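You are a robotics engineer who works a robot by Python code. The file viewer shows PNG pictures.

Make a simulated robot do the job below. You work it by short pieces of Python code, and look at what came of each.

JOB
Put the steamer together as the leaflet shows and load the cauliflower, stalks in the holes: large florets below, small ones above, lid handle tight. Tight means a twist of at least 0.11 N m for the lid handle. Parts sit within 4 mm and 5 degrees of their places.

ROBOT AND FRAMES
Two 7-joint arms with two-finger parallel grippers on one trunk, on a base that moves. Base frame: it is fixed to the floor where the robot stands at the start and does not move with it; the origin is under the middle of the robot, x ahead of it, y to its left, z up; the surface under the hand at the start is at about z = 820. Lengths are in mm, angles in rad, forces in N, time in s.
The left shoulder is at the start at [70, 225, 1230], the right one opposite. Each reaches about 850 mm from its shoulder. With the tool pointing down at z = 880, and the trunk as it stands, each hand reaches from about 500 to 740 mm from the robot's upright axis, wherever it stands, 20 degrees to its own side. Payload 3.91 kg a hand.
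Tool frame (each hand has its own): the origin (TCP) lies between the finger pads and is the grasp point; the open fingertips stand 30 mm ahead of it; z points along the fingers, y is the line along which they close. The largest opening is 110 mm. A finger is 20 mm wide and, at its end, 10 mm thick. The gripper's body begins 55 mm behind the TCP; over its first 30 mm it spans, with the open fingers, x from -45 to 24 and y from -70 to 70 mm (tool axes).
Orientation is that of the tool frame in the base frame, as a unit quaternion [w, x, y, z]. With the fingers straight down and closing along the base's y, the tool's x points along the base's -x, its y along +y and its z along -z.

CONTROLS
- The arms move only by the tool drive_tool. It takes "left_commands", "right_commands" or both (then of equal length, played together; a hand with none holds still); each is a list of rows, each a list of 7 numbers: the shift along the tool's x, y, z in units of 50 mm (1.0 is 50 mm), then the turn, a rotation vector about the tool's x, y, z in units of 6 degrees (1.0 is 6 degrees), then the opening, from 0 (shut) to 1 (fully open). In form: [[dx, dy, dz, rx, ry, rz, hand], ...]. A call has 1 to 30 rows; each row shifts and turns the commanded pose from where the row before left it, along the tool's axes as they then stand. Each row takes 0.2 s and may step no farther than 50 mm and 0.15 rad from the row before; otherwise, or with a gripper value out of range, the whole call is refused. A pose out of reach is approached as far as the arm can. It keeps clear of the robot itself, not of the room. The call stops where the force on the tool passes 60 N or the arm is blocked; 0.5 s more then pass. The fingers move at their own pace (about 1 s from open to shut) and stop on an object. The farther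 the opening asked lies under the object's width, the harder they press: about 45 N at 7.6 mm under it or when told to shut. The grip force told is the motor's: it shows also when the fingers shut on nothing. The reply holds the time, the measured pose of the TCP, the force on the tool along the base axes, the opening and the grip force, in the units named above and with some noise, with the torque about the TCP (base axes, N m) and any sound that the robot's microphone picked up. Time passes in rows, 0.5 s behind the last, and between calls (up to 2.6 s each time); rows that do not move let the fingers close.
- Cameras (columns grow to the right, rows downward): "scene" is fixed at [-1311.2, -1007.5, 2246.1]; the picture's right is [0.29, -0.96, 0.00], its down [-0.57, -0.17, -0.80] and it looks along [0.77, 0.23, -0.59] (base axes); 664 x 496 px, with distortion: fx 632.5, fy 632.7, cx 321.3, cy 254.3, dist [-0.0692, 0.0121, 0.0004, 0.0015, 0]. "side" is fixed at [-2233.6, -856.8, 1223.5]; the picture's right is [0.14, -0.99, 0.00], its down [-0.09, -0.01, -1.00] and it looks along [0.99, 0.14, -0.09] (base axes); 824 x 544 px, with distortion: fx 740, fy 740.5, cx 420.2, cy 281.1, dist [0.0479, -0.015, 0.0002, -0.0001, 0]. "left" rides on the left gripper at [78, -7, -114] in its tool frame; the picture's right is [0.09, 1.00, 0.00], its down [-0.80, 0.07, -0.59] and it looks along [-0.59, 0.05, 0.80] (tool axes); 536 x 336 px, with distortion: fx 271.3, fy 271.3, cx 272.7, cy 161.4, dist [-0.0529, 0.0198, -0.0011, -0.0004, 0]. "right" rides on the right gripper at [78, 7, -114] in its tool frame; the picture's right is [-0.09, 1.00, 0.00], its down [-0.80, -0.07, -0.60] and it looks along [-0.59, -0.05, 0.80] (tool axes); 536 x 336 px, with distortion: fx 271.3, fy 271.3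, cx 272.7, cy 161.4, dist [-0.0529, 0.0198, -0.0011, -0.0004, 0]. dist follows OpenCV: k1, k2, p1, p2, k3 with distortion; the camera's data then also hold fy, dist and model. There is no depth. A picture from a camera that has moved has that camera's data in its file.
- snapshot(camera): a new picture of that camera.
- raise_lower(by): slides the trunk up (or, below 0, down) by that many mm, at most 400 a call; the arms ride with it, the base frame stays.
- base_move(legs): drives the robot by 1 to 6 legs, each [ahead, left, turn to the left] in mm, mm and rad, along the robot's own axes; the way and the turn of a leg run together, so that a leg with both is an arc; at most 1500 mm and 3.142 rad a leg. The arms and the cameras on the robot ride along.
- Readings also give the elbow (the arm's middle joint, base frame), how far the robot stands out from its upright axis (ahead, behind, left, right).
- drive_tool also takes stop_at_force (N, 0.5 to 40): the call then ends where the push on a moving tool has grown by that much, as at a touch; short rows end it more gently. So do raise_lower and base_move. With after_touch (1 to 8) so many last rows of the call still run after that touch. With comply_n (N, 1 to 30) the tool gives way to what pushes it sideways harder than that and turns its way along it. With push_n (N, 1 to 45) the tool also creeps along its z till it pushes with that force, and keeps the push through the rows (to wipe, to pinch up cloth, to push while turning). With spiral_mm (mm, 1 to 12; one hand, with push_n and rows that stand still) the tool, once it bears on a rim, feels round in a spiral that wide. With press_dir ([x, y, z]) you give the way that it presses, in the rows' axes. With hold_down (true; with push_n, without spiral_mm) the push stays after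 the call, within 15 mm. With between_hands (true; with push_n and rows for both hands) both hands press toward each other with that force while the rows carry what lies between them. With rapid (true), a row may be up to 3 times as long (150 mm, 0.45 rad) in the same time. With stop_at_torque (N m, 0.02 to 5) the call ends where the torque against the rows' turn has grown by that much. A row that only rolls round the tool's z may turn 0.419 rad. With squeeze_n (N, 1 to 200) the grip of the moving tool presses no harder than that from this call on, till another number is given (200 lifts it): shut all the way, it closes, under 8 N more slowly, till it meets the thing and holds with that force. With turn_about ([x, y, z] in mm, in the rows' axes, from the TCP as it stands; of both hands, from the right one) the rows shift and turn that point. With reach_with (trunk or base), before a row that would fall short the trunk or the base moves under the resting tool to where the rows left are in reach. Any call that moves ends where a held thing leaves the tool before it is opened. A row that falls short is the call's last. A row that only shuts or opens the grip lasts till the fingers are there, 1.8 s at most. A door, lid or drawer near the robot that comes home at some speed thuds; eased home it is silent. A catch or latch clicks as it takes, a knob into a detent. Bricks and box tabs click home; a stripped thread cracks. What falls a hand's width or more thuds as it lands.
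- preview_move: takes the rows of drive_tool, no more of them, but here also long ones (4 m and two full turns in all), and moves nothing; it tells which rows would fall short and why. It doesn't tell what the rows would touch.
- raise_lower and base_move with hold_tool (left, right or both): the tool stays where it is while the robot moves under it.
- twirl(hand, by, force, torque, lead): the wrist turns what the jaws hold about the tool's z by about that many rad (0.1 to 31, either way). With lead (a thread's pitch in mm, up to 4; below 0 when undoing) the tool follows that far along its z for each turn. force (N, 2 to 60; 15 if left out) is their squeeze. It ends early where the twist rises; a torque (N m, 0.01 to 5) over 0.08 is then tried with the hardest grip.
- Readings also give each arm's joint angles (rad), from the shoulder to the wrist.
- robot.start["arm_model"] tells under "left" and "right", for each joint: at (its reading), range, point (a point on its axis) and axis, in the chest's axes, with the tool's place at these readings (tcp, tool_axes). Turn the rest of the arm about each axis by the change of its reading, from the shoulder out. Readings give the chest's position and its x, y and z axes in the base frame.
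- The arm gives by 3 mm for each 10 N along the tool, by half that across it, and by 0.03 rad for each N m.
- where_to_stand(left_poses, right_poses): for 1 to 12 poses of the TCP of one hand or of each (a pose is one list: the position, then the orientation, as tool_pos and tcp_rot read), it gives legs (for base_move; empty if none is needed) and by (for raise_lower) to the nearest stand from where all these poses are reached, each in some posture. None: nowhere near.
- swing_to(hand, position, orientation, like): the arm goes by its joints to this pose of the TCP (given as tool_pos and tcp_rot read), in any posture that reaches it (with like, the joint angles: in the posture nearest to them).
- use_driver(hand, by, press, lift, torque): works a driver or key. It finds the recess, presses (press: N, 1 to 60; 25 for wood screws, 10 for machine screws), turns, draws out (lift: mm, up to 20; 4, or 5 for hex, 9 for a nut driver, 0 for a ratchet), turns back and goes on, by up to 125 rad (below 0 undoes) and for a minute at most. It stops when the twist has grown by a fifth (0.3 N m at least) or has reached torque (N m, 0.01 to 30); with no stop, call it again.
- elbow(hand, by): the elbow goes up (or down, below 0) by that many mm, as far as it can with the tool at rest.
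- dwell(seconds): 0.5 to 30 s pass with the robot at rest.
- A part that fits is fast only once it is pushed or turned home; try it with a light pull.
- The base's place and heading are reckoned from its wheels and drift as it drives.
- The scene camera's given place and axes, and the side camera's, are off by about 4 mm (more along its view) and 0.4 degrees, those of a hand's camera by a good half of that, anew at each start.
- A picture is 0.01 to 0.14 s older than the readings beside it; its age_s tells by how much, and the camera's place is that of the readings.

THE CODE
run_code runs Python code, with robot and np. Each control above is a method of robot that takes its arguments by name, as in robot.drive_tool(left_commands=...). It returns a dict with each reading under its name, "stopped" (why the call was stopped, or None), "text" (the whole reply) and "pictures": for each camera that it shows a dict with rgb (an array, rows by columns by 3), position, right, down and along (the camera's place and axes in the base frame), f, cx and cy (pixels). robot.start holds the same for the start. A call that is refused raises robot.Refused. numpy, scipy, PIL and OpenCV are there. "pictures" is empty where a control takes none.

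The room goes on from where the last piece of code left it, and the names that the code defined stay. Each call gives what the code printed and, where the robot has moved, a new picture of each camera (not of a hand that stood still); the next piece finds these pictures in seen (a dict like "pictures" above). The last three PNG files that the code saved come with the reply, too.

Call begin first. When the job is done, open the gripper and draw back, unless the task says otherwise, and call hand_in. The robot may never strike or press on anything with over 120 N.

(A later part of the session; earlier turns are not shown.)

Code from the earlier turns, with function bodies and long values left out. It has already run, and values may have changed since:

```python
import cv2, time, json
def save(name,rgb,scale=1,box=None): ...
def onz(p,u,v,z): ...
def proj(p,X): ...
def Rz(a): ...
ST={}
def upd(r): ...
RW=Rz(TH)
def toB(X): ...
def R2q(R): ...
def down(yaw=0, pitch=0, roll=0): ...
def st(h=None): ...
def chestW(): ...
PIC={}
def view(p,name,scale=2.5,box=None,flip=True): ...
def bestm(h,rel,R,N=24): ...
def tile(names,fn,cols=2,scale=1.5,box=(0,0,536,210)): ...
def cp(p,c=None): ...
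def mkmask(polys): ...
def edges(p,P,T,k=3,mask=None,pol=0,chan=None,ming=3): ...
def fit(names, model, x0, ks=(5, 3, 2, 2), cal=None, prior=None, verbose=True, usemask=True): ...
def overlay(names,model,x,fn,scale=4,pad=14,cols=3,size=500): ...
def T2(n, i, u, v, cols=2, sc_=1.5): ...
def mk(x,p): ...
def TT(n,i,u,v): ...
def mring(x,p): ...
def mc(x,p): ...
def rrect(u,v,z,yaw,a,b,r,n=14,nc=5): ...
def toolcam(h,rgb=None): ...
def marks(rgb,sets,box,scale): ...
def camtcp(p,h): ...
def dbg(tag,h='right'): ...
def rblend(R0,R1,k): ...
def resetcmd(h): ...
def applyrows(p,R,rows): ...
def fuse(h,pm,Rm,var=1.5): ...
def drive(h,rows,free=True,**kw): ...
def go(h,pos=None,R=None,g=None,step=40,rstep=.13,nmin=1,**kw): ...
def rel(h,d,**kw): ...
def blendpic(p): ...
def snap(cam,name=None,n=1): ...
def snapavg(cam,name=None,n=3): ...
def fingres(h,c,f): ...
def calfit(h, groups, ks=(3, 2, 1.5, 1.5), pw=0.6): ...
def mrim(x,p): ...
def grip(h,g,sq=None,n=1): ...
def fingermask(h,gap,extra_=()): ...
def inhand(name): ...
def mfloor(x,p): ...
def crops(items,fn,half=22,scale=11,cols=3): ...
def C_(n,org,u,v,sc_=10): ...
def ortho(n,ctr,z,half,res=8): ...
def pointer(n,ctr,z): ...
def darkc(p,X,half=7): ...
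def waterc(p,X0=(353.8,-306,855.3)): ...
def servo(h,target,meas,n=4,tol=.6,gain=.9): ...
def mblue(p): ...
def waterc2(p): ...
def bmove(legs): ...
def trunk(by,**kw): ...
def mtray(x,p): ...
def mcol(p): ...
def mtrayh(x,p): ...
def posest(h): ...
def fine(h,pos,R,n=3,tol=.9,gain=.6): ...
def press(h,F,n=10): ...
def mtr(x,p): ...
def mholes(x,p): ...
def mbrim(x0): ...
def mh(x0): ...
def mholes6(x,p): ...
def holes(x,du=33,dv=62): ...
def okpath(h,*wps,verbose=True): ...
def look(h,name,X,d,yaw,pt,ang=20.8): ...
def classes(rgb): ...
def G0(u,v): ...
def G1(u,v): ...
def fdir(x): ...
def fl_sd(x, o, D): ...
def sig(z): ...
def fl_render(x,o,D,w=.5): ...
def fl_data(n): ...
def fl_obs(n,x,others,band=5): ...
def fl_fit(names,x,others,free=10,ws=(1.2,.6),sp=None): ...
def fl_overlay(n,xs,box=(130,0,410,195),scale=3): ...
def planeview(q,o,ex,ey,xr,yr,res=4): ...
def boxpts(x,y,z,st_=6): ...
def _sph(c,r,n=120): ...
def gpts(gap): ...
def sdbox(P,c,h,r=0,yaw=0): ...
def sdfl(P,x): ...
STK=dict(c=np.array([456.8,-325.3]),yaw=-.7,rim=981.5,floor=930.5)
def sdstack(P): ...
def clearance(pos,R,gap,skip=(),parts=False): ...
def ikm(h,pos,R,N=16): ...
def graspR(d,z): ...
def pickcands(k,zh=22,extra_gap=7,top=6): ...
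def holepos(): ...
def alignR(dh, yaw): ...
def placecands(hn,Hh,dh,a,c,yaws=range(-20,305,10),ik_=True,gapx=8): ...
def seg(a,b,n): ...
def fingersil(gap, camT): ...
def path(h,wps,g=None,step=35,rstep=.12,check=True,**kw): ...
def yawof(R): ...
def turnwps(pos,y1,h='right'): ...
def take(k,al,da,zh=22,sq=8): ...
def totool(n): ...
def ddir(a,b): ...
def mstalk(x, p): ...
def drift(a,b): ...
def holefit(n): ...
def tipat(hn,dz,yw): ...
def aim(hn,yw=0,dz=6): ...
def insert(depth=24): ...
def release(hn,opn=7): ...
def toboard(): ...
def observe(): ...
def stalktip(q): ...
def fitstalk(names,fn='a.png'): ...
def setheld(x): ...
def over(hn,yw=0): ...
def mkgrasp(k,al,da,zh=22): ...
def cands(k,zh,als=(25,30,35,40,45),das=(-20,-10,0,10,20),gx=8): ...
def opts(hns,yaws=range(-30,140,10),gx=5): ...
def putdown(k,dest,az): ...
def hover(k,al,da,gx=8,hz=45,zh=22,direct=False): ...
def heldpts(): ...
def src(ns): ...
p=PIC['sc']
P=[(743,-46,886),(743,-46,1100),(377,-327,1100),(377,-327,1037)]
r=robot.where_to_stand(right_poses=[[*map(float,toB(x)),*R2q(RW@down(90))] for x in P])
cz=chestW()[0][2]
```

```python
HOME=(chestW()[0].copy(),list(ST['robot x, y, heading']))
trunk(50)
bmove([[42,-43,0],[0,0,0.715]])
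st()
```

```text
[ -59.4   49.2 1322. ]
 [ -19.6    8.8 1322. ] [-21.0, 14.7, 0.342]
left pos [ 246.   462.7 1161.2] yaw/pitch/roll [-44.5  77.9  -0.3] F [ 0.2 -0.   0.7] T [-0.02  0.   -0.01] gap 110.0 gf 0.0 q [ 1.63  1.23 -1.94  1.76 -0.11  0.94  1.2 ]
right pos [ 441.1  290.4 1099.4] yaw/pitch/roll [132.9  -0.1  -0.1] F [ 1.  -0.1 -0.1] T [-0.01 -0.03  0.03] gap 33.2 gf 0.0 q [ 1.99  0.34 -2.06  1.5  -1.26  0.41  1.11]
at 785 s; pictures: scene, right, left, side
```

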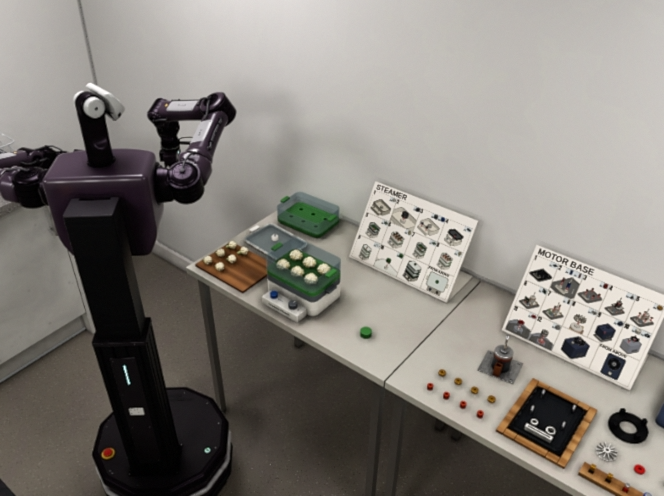

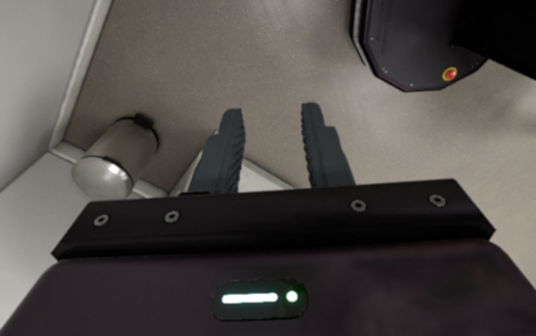

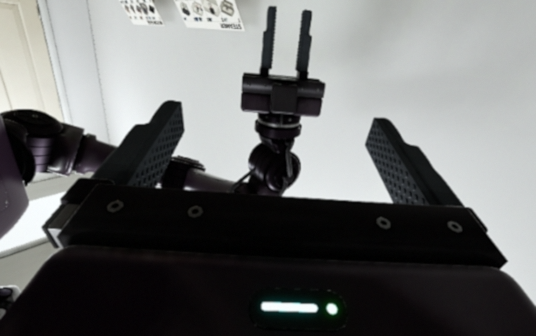

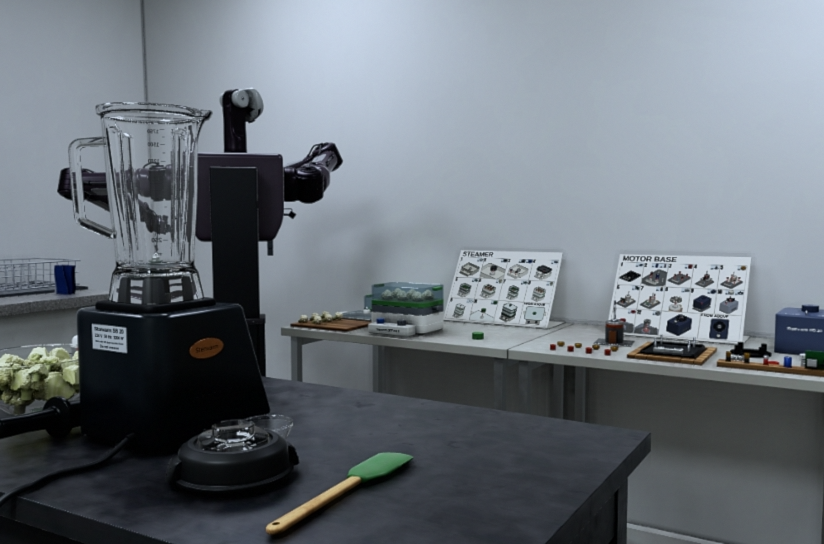

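```python
path('right',[((600,100,1060),down(100)),((700,-30,1020),down(60))],g=1.)
look('right','ub1',(821,-46,845),290,0,15)
look('right','ub2',(800,-46,845),250,45,10)
path('right',[((743,-46,985),down(92))]);snap('right','ub3',3)
st('right')
ns=[n for n in['ub1','ub2','ub3'] if n in PIC]
for n in ns: PIC[n]['mask']=fingermask('right',PIC[n]['gap'])
tile(ns,'a.png')
overlay(ns,mholes,[821,-46,843.5,1.9,33,62,7.8],'b.png')
```

```text
right pos [742.  -45.8 983.3] yaw/pitch/roll [92.2 -0.2 -0. ] F [-0.7  0.9  0.7] T [0.02 0.01 0.01] gap 109.9 gf 0.0 q [ 1.69  0.9  -2.24  0.83 -1.18  0.43  0.69]
at 795 s; pictures: scene, right, side, a.png, b.png
```

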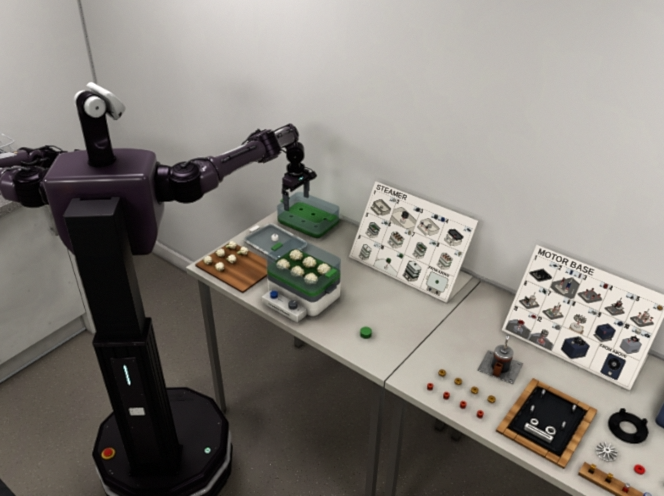

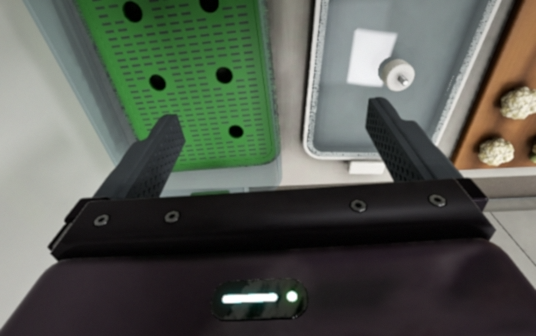

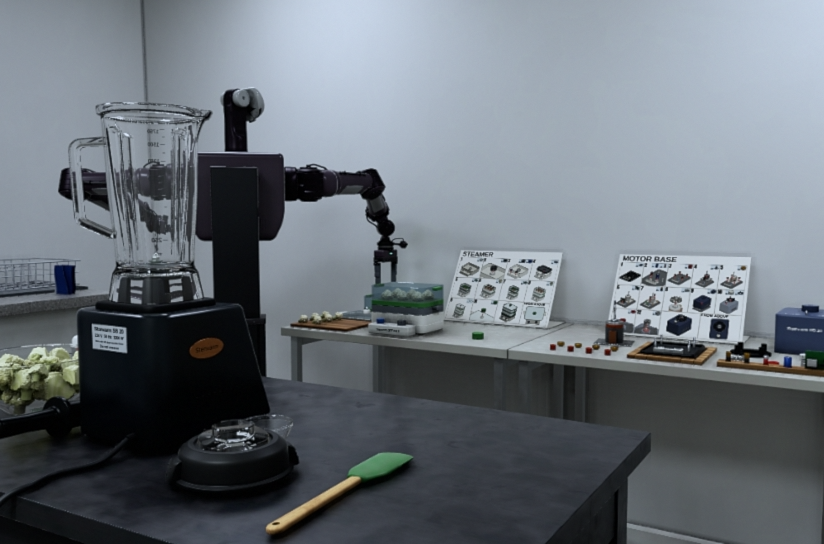

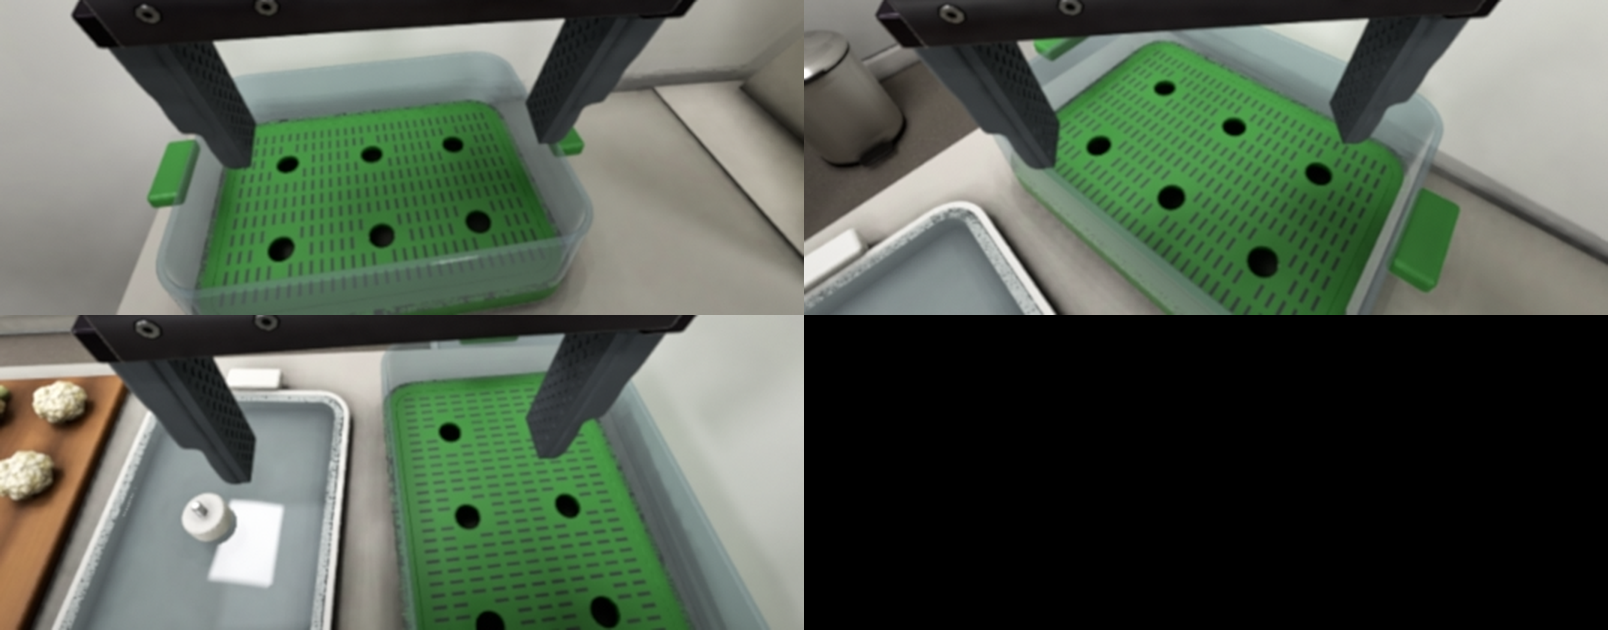

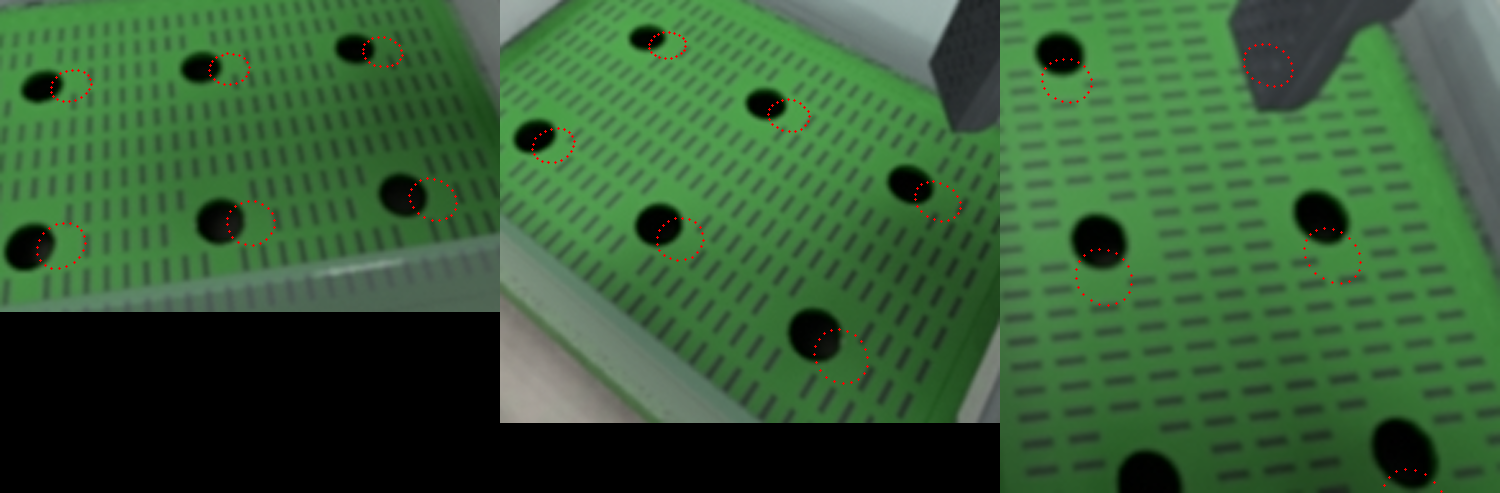

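```python
xu=fit(ns,mholes,[821,-36,843.5,1.9,33,62,7.8],ks=(6,3,2,1.5));print(xu.round(2))
overlay(ns,lambda x,p:mholes(x,p)+[(*rrect(x[0],x[1],x[2]+51,x[3],80,110,25),{})],xu,'b.png')
rel('right',(-60,0,20))
look('right','ld1',(632,-25,845),230,90,0)
look('right','ld2',(632,-25,845),230,45,20)
look('right','ld3',(632,-25,845),260,0,25)
ls=[n for n in['ld1','ld2','ld3'] if n in PIC]
for n in ls: PIC[n]['mask']=fingermask('right',PIC[n]['gap'])
tile(ls,'a.png');st('right')
```

```text
rms [(120, 0.75), (115, 0.93), (84, 0.21)]
[820.84 -35.78 844.47   2.86  32.81  61.64   7.83]
right pos [563.3 -23.5 957. ] yaw/pitch/roll [ 0.  25.2 -0.3] F [-0.3  0.9  0.7] T [ 0.   -0.03 -0.02] gap 109.9 gf 0.0 q [ 1.66  1.41 -2.11  2.03 -1.03 -0.61  2.83]
at 802 s; pictures: scene, right, side, b.png, a.png
```

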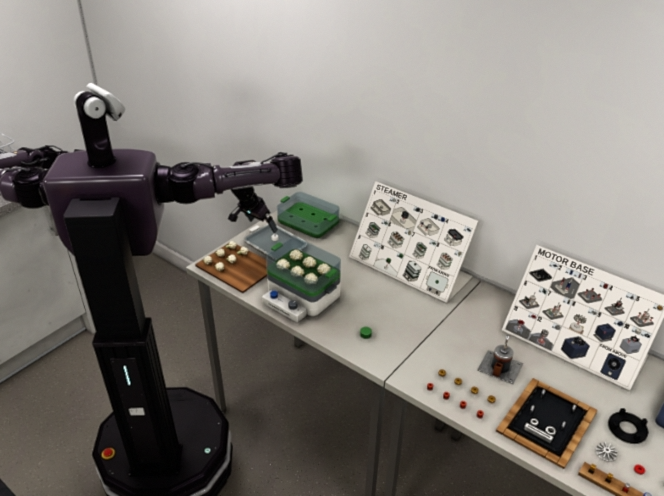

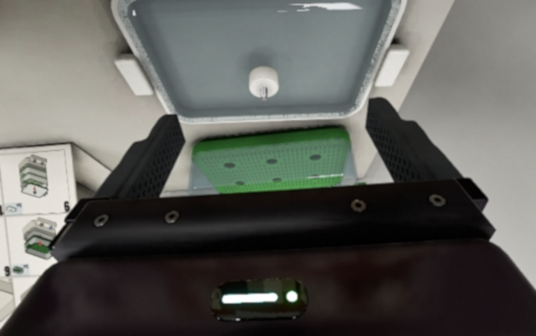

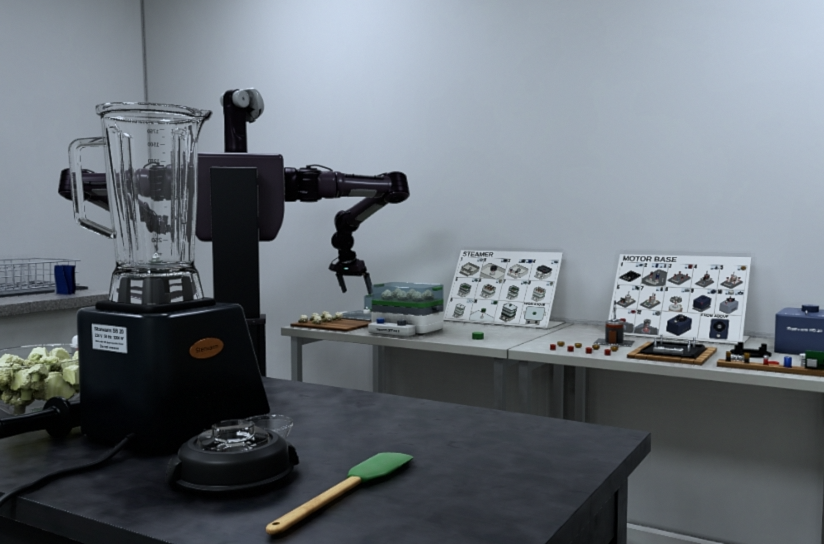

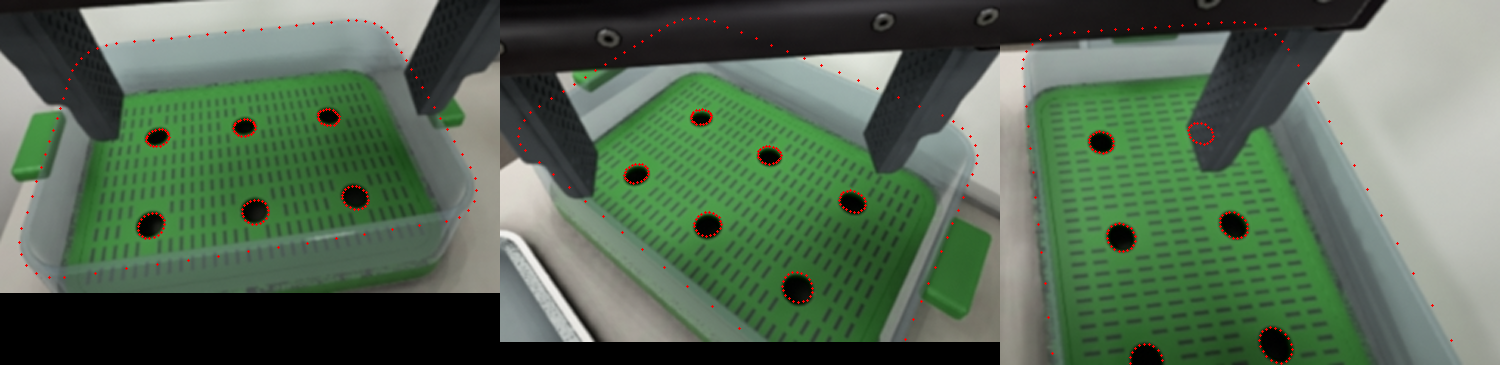

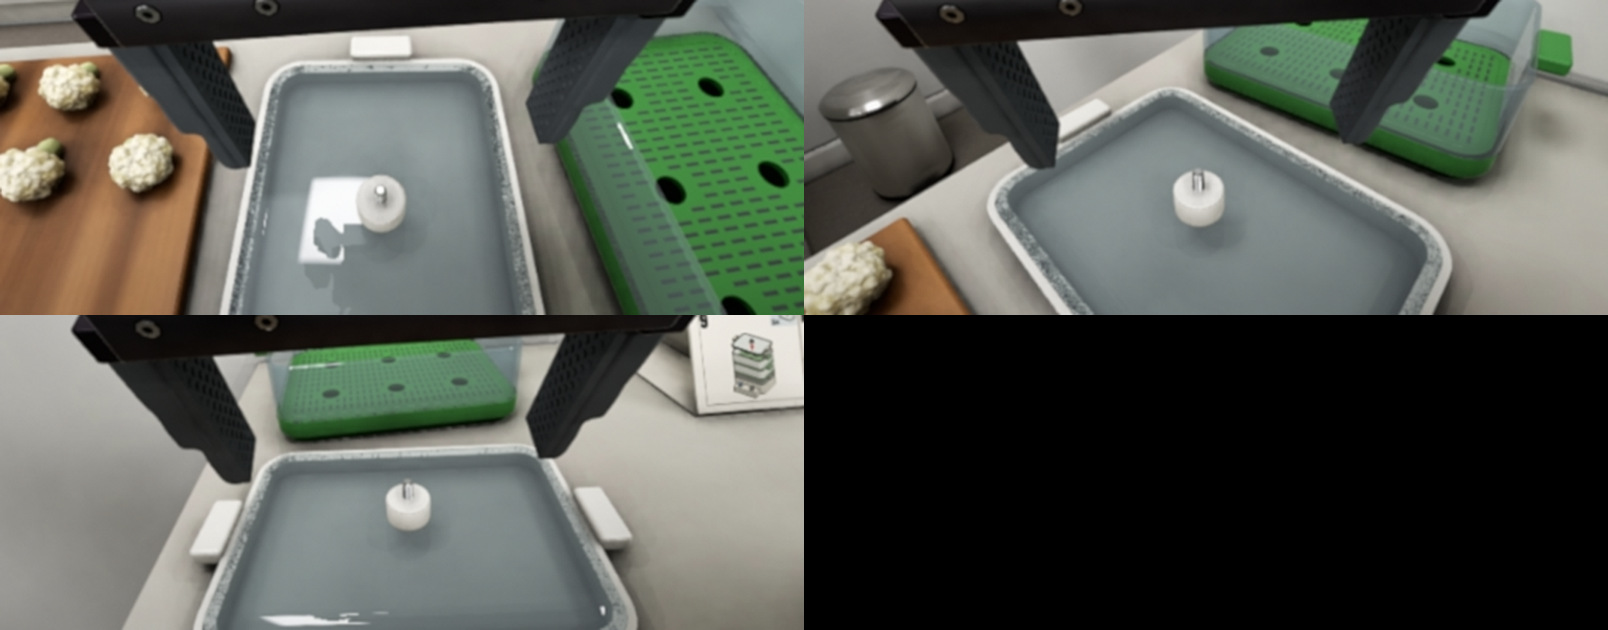

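```python
x0=fit(ns,lambda x,p:mholes([x[0],x[1],843.5,x[2],33,62,7.8],p),[820.8,-35.8,2.8],ks=(3,2,1.5));print(x0)
x0=np.array([x0[0],x0[1],843.5,x0[2]]);XB2=x0.copy()
gp=x0[:2]+Rz(np.radians(x0[3]))[:2,:2]@[-78.3,0];Rg=down(90+x0[3]);print(gp)
path('right',[((620,-30,990),down(45)),((*gp,975),Rg),((*gp,935),Rg)],g=.3)
p=servo('right',gp,mh(x0));st('right');view(p,'a.png',2.5)
```

```text
rms [(119, 0.9), (120, 0.8), (84, 0.36)]
[821.177 -35.598   2.791]
[742.97  -39.411]
   holes [821.064 -34.676   2.888]
  tool [744.4 -38.9 933.8] by mark [744.5 -39.8] err [-1.6  0.4]
   holes [821.699 -34.809   2.908]
  tool [743.1 -38.7 934.8] by mark [742.6 -39.5] err [0.4 0.1]
right pos [743.1 -38.5 934.6] yaw/pitch/roll [92.9  0.   0.3] F [-0.9  0.5 -0.6] T [-0.01  0.03  0.01] gap 38.0 gf 0.1 q [ 1.53  0.83 -2.16  0.7  -1.12  0.44  0.66]
at 808 s; pictures: scene, right, side, a.png
```

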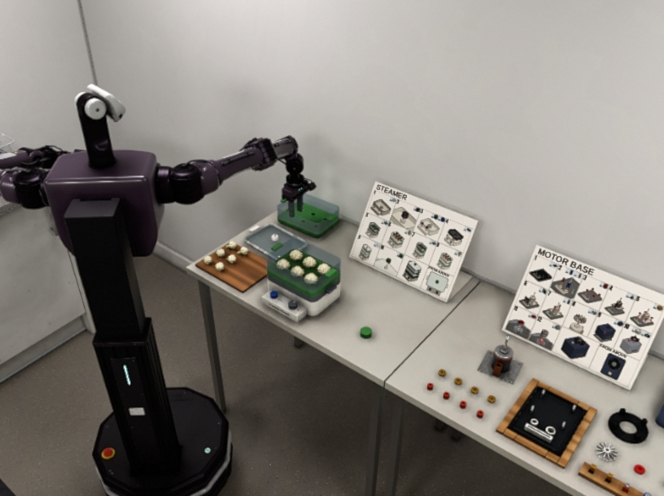

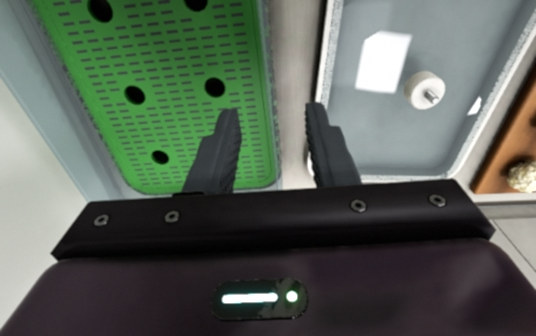

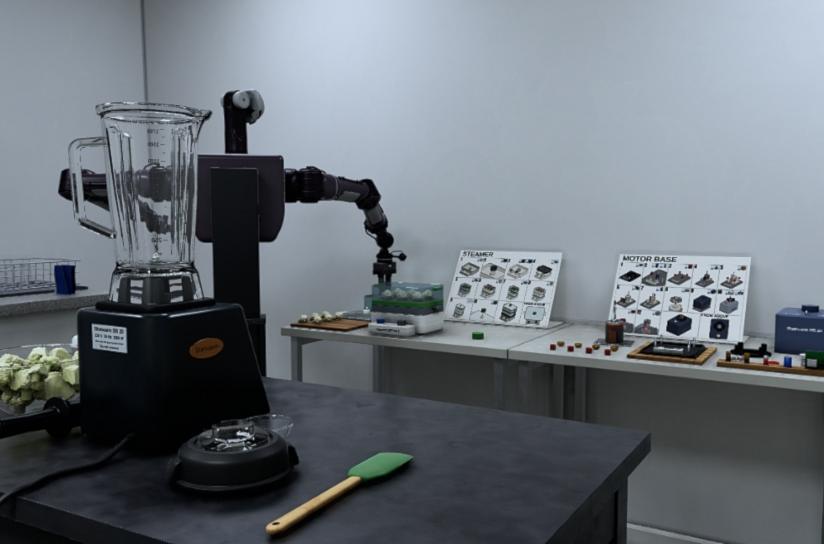

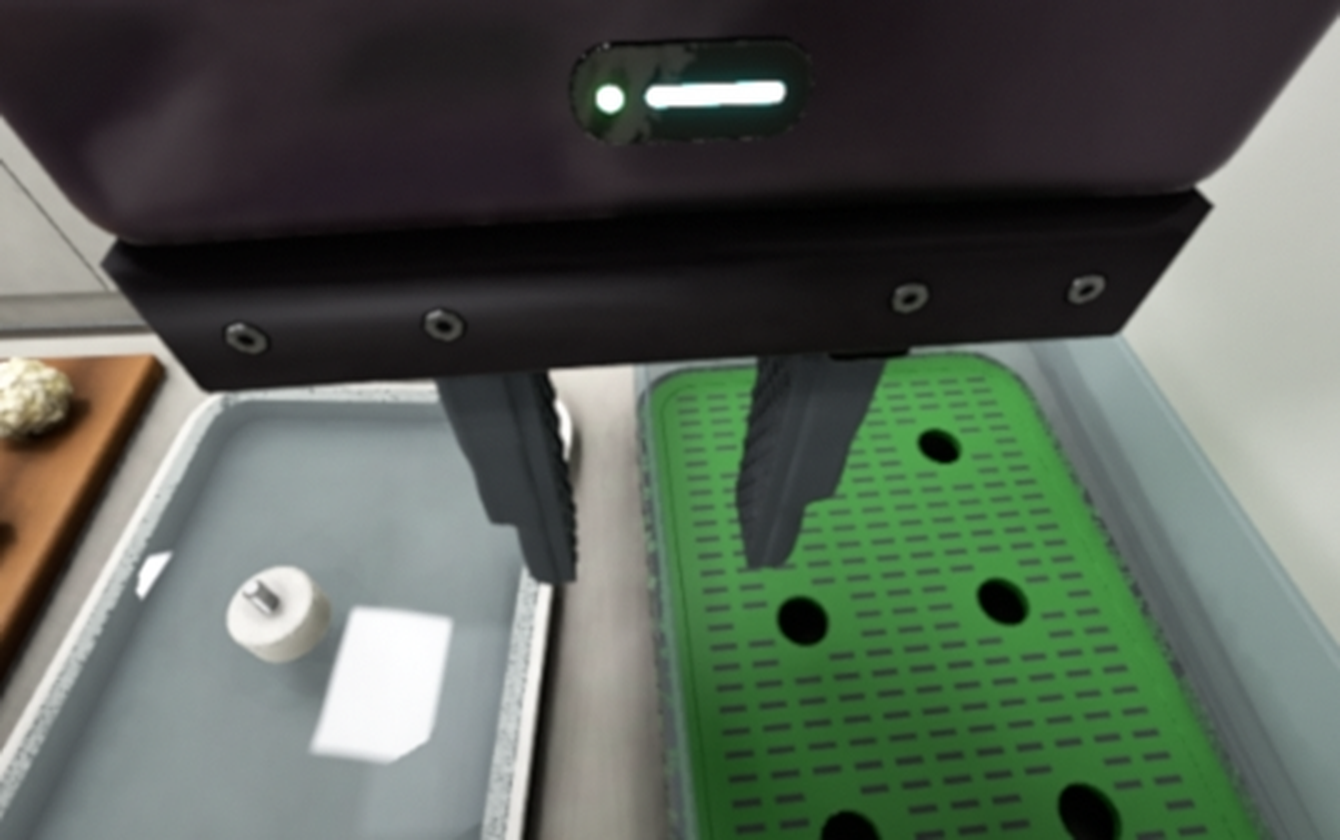

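```python
r=rel('right',(0,0,886-934.6),step=8,stop_at_force=4);st('right')
if not r['stopped']:
    p=servo('right',gp,mh(x0),n=2,tol=.8)
    grip('right',0,45);upd(robot.dwell(seconds=.8));st('right')
    snap('right','ubg',2);print(fit([inhand('ubg')],mholes6,[-1,-78.3,-42.3,-90,0,0]).round(2))
    rel('right',(0,0,20),step=4);upd(robot.dwell(seconds=.8));st('right')
    snap('right','ubh',2);XH=fit([inhand('ubh')],mholes6,[-1,-78.3,-42.3,-90,0,0]);print(XH.round(2))
    overlay(['ubh_h'],mholes6,XH,'a.png',size=800)
```

```text
right pos [743.2 -37.  885.6] yaw/pitch/roll [92.9 -0.1 -0.1] F [0.6 0.2 0.4] T [0.01 0.02 0.01] gap 34.9 gf 0.1 q [ 1.38  0.74 -2.16  0.54 -1.02  0.51  0.68]
   holes [821.747 -34.673   2.796]
  tool [743.9 -37.4 885.3] by mark [743.3 -38.3] err [-0.3 -1.1]
   holes [821.347 -34.377   2.9  ]
  tool [742.9 -38.9 886.7] by mark [742.8 -40.1] err [0.2 0.7]
right pos [742.9 -38.9 886.8] yaw/pitch/roll [92.9  0.1 -0.1] F [ 1.2 -0.5  0.4] T [0.04 0.08 0.  ] gap 3.7 gf 45.0 q [ 1.38  0.75 -2.16  0.55 -1.02  0.51  0.67]
rms [(82, 0.6)]
[  0.48 -77.97 -41.55 -90.25  -0.6    0.46]
right pos [742.  -40.5 905.8] yaw/pitch/roll [92.9  0.   0.3] F [ 0.8 -0.  -1.6] T [-0.02  0.14  0.02] gap 3.7 gf 44.6 q [ 1.44  0.8  -2.14  0.64 -1.07  0.46  0.66]
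rms [(82, 0.63)]
[  0.52 -77.99 -41.71 -90.29  -0.54   0.63]
at 815 s; pictures: scene, right, side, a.png
```

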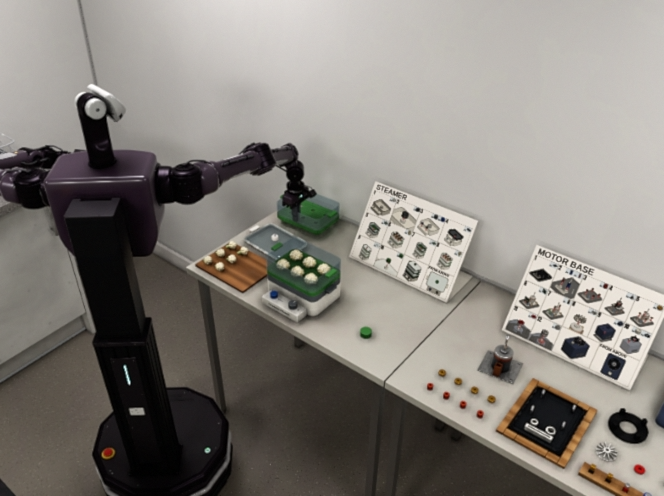

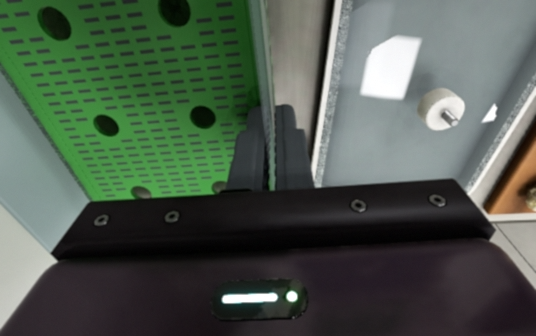

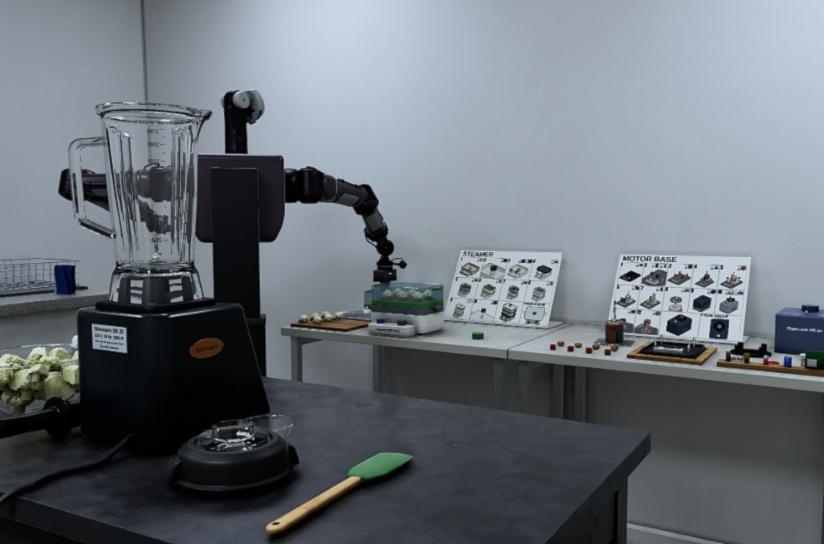

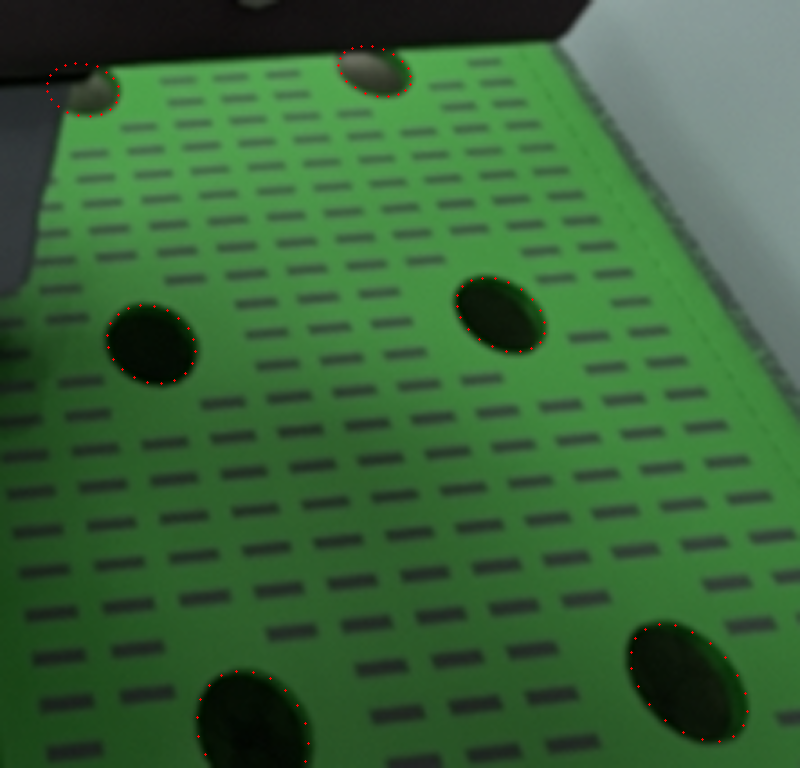

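```python
def hb(tag):
    global XH
    snap('right',tag,2);XH=fit([inhand(tag)],mholes6,XH,ks=(6,3,2,1.5),verbose=False);print(tag,XH.round(2))
path('right',[((743,-40,985),Rg),((610,40,995),down(115))],step=14,rstep=.05);hb('h1')
trunk(100);hb('h2');st('right')
bmove([[0,0,-0.2]]);hb('h3');st('right')
```

```text
h1 [  0.57 -78.47 -41.3  -90.07   0.43   0.31]
 [ -18.8    9.1 1424.5]
h2 [  0.54 -78.63 -41.39 -90.     0.55   0.24]
right pos [ 612.2   39.5 1092.1] yaw/pitch/roll [114.8  -0.2  -0.1] F [-0.7  0.3 -2. ] T [-0.08  0.17 -0.01] gap 3.7 gf 44.8 q [ 1.71  1.08 -2.    1.51 -1.27  0.08  0.73]
 [ -20.2    9.6 1426.5] [-22.9, 12.7, 0.14]
h3 [  0.59 -78.64 -41.32 -90.12   0.62   0.3 ]
right pos [ 603.4  -84.7 1093.5] yaw/pitch/roll [103.5  -0.3  -0.2] F [ 0.1  0.2 -1.6] T [-0.07  0.13  0.  ] gap 3.7 gf 45.0 q [ 1.72  1.08 -2.    1.51 -1.28  0.08  0.73]
at 823 s; pictures: scene, right, left, side
```

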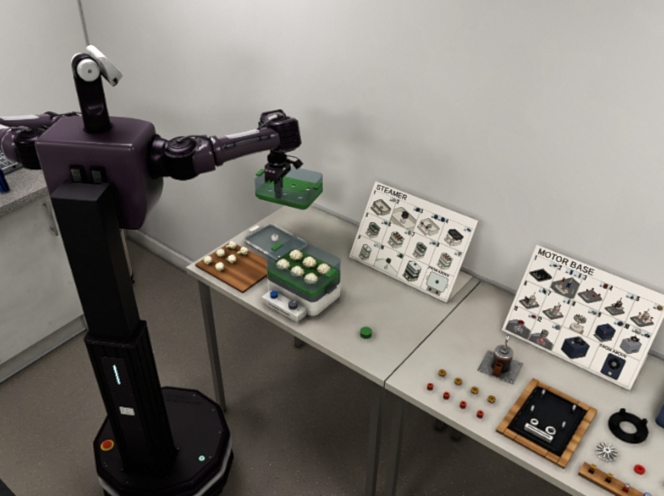

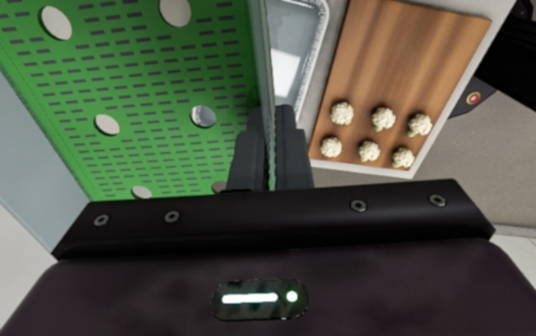

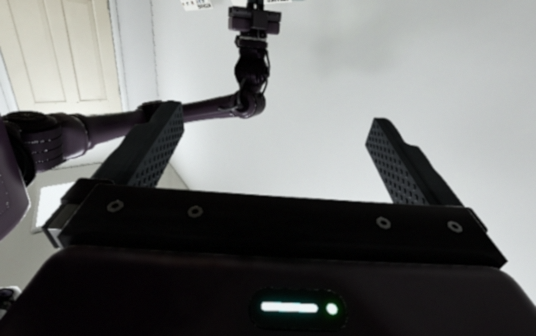

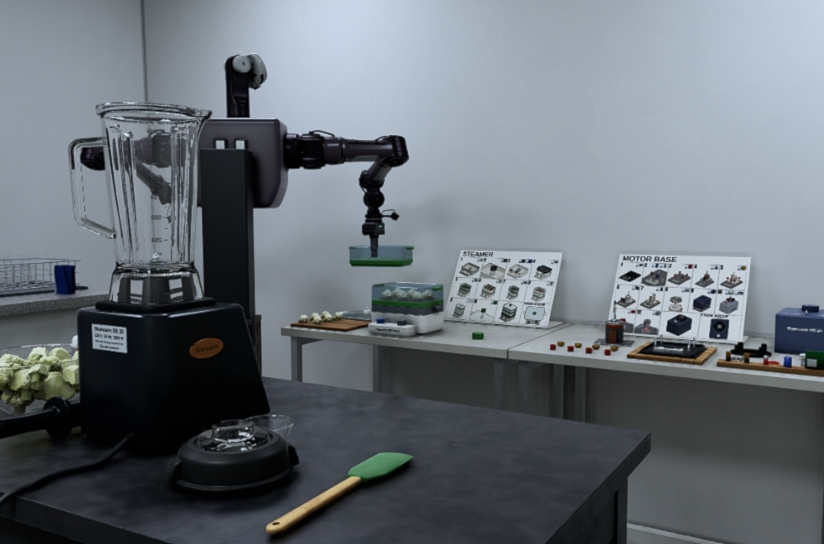

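```python
bmove([[0,0,-0.535],[-42,38,0]]);hb('h4');st('right')
print(HOME)
```

```text
[ -66.5   46.2 1425.4] [-44.8, 63.0, -0.396]
h4 [  0.58 -78.65 -41.78 -90.15  -0.08   0.27]
right pos [ 422.3 -354.9 1095.9] yaw/pitch/roll [72.5 -0.2 -0.4] F [-0.2  0.2 -2.5] T [0.1  0.14 0.  ] gap 3.7 gf 45.1 q [ 1.72  1.08 -1.99  1.51 -1.28  0.08  0.73]
(array([ -59.9  ,   48.751, 1272.9  ]), [-41.4, 68.6, -0.408])
at 826 s; pictures: scene, right, left, side
```

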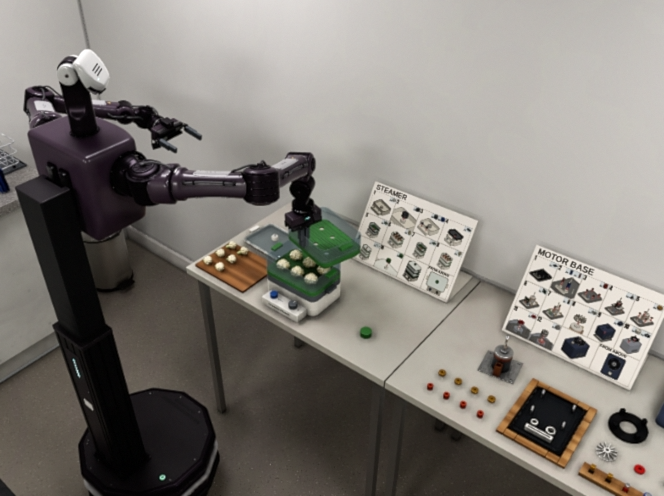

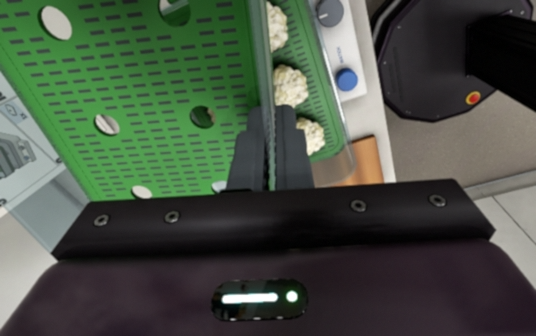

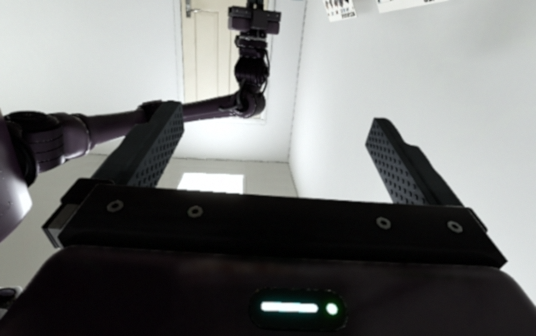

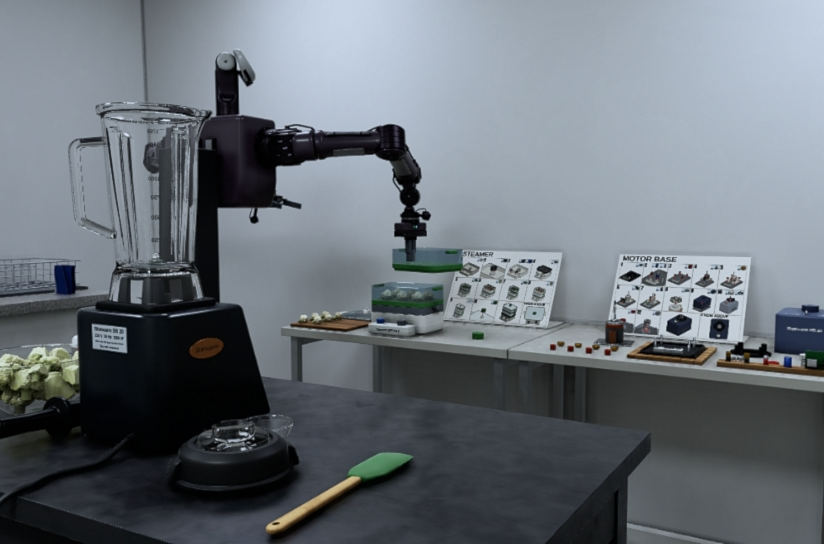

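```python
ns=[]
for i,(pos,yw) in enumerate([((545,-390,1100),90),((545,-320,1100),90),((470,-330,1085),90)]):
    path('right',[(pos,down(yw))],step=16,rstep=.06);n='lr%d'%i;snap('right',n,3);ns.append(n)
    m=fingermask('right',4);m[:, :285]=0;PIC[n]['mask']=m
hb('h5');st('right')
overlay(ns,mrim,[*STK['c'],981.5,-.7,80,110,25,3.4],'a.png',size=520)
tile(ns,'b.png',cols=3,scale=2.5,box=(270,0,480,200))
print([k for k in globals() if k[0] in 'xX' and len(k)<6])
```

```text
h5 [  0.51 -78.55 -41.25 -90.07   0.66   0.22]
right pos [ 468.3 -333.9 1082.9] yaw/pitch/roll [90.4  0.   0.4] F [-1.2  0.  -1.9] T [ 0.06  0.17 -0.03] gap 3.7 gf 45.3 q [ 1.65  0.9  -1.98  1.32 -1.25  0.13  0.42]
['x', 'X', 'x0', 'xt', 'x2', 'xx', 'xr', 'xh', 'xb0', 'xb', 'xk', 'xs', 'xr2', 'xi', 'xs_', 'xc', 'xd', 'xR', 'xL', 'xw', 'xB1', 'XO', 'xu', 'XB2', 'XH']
at 832 s; pictures: scene, right, left, side, a.png, b.png
```

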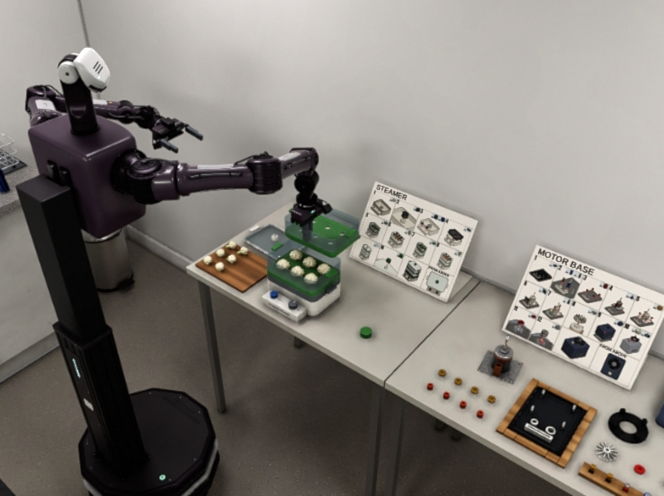

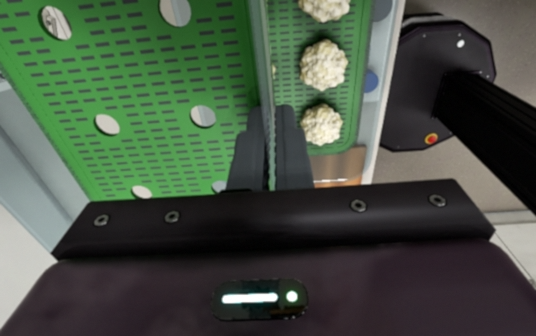

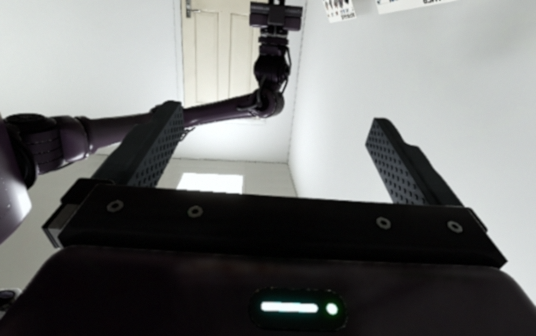

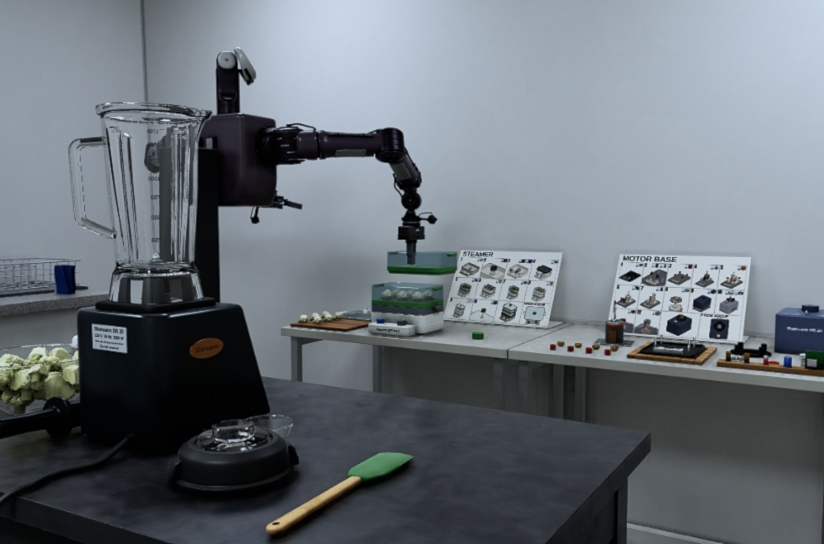

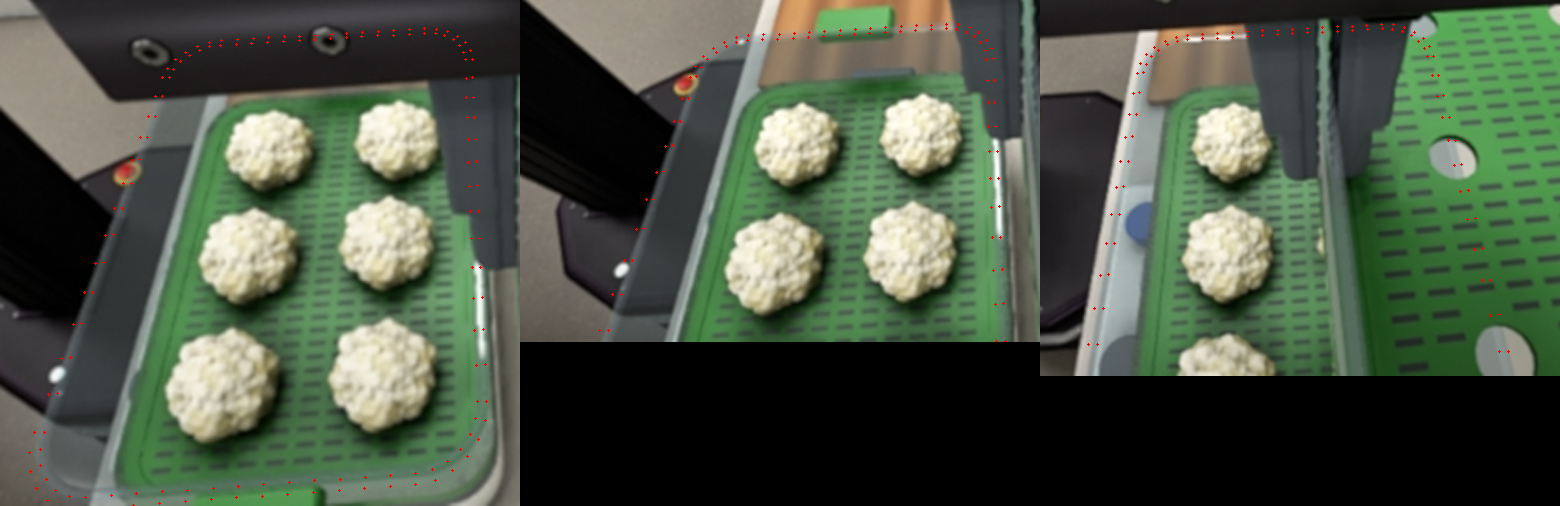

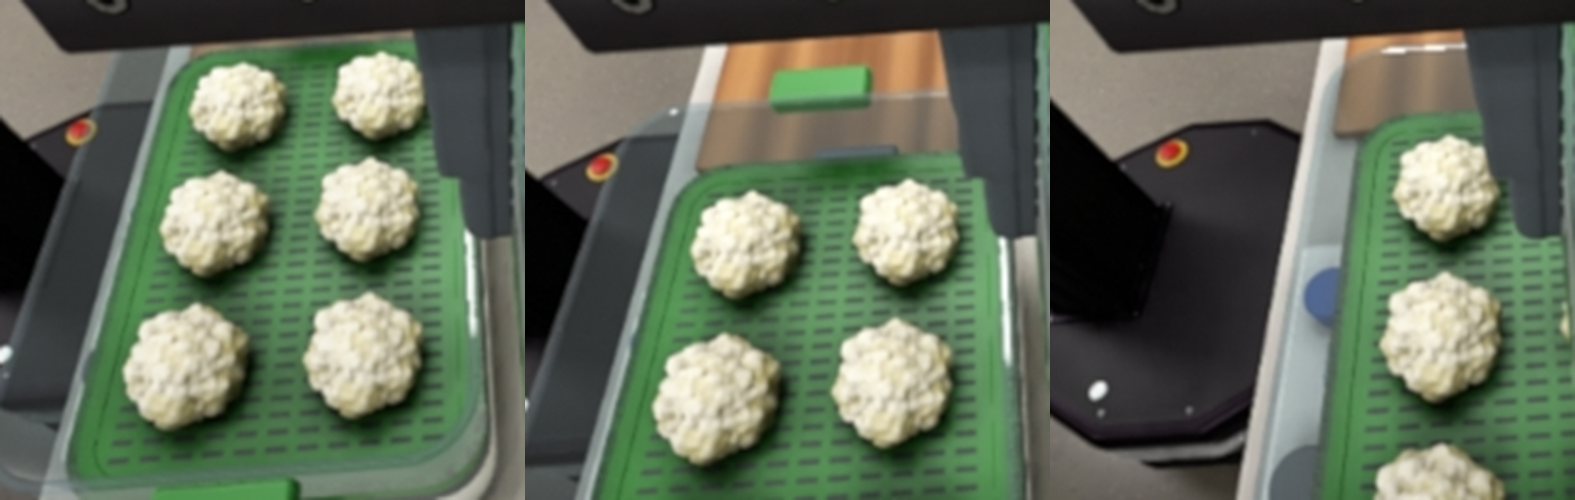

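```python
def orthoY(n,c,z,yaw,hu=85,hv=115,res=4,mask=True):
    p=cp(PIC[n]);U,V=np.meshgrid(np.arange(hu,-hu,-1/res),np.arange(hv,-hv,-1/res),indexing='ij')
    P=np.c_[U.ravel(),V.ravel(),np.zeros(U.size)]@Rz(np.radians(yaw)).T+[c[0],c[1],z]
    A=proj(p,P).reshape(*U.shape,2).astype(np.float32)
    im=cv2.remap(p['rgb'],A[...,0],A[...,1],cv2.INTER_CUBIC)
    m=cv2.remap((PIC[n]['mask']>0).astype(np.uint8),A[...,0],A[...,1],cv2.INTER_NEAREST) if mask else np.ones(U.shape,np.uint8)
    return im,m
x1=fit(['ub1'],lambda x,p:mholes([x[0],x[1],843.5,x[2],33,62,7.8],p),[820.8,-35.8,2.8],ks=(3,2,1.5))
T,_=orthoY('ub1',x1[:2],843.5,x1[2])
A,m=orthoY('lr0',STK['c'],930.5,-.7)
for im in(T,A):
    for hu in(-33,33):
        for hv in(-62,0,62): cv2.circle(im,(int((115-hv)*4),int((85-hu)*4)),31,(255,0,0),1)
save('a.png',np.hstack([T,A]),.9)
```

```text
rms [(120, 0.28)]
at 832 s; pictures: a.png
```

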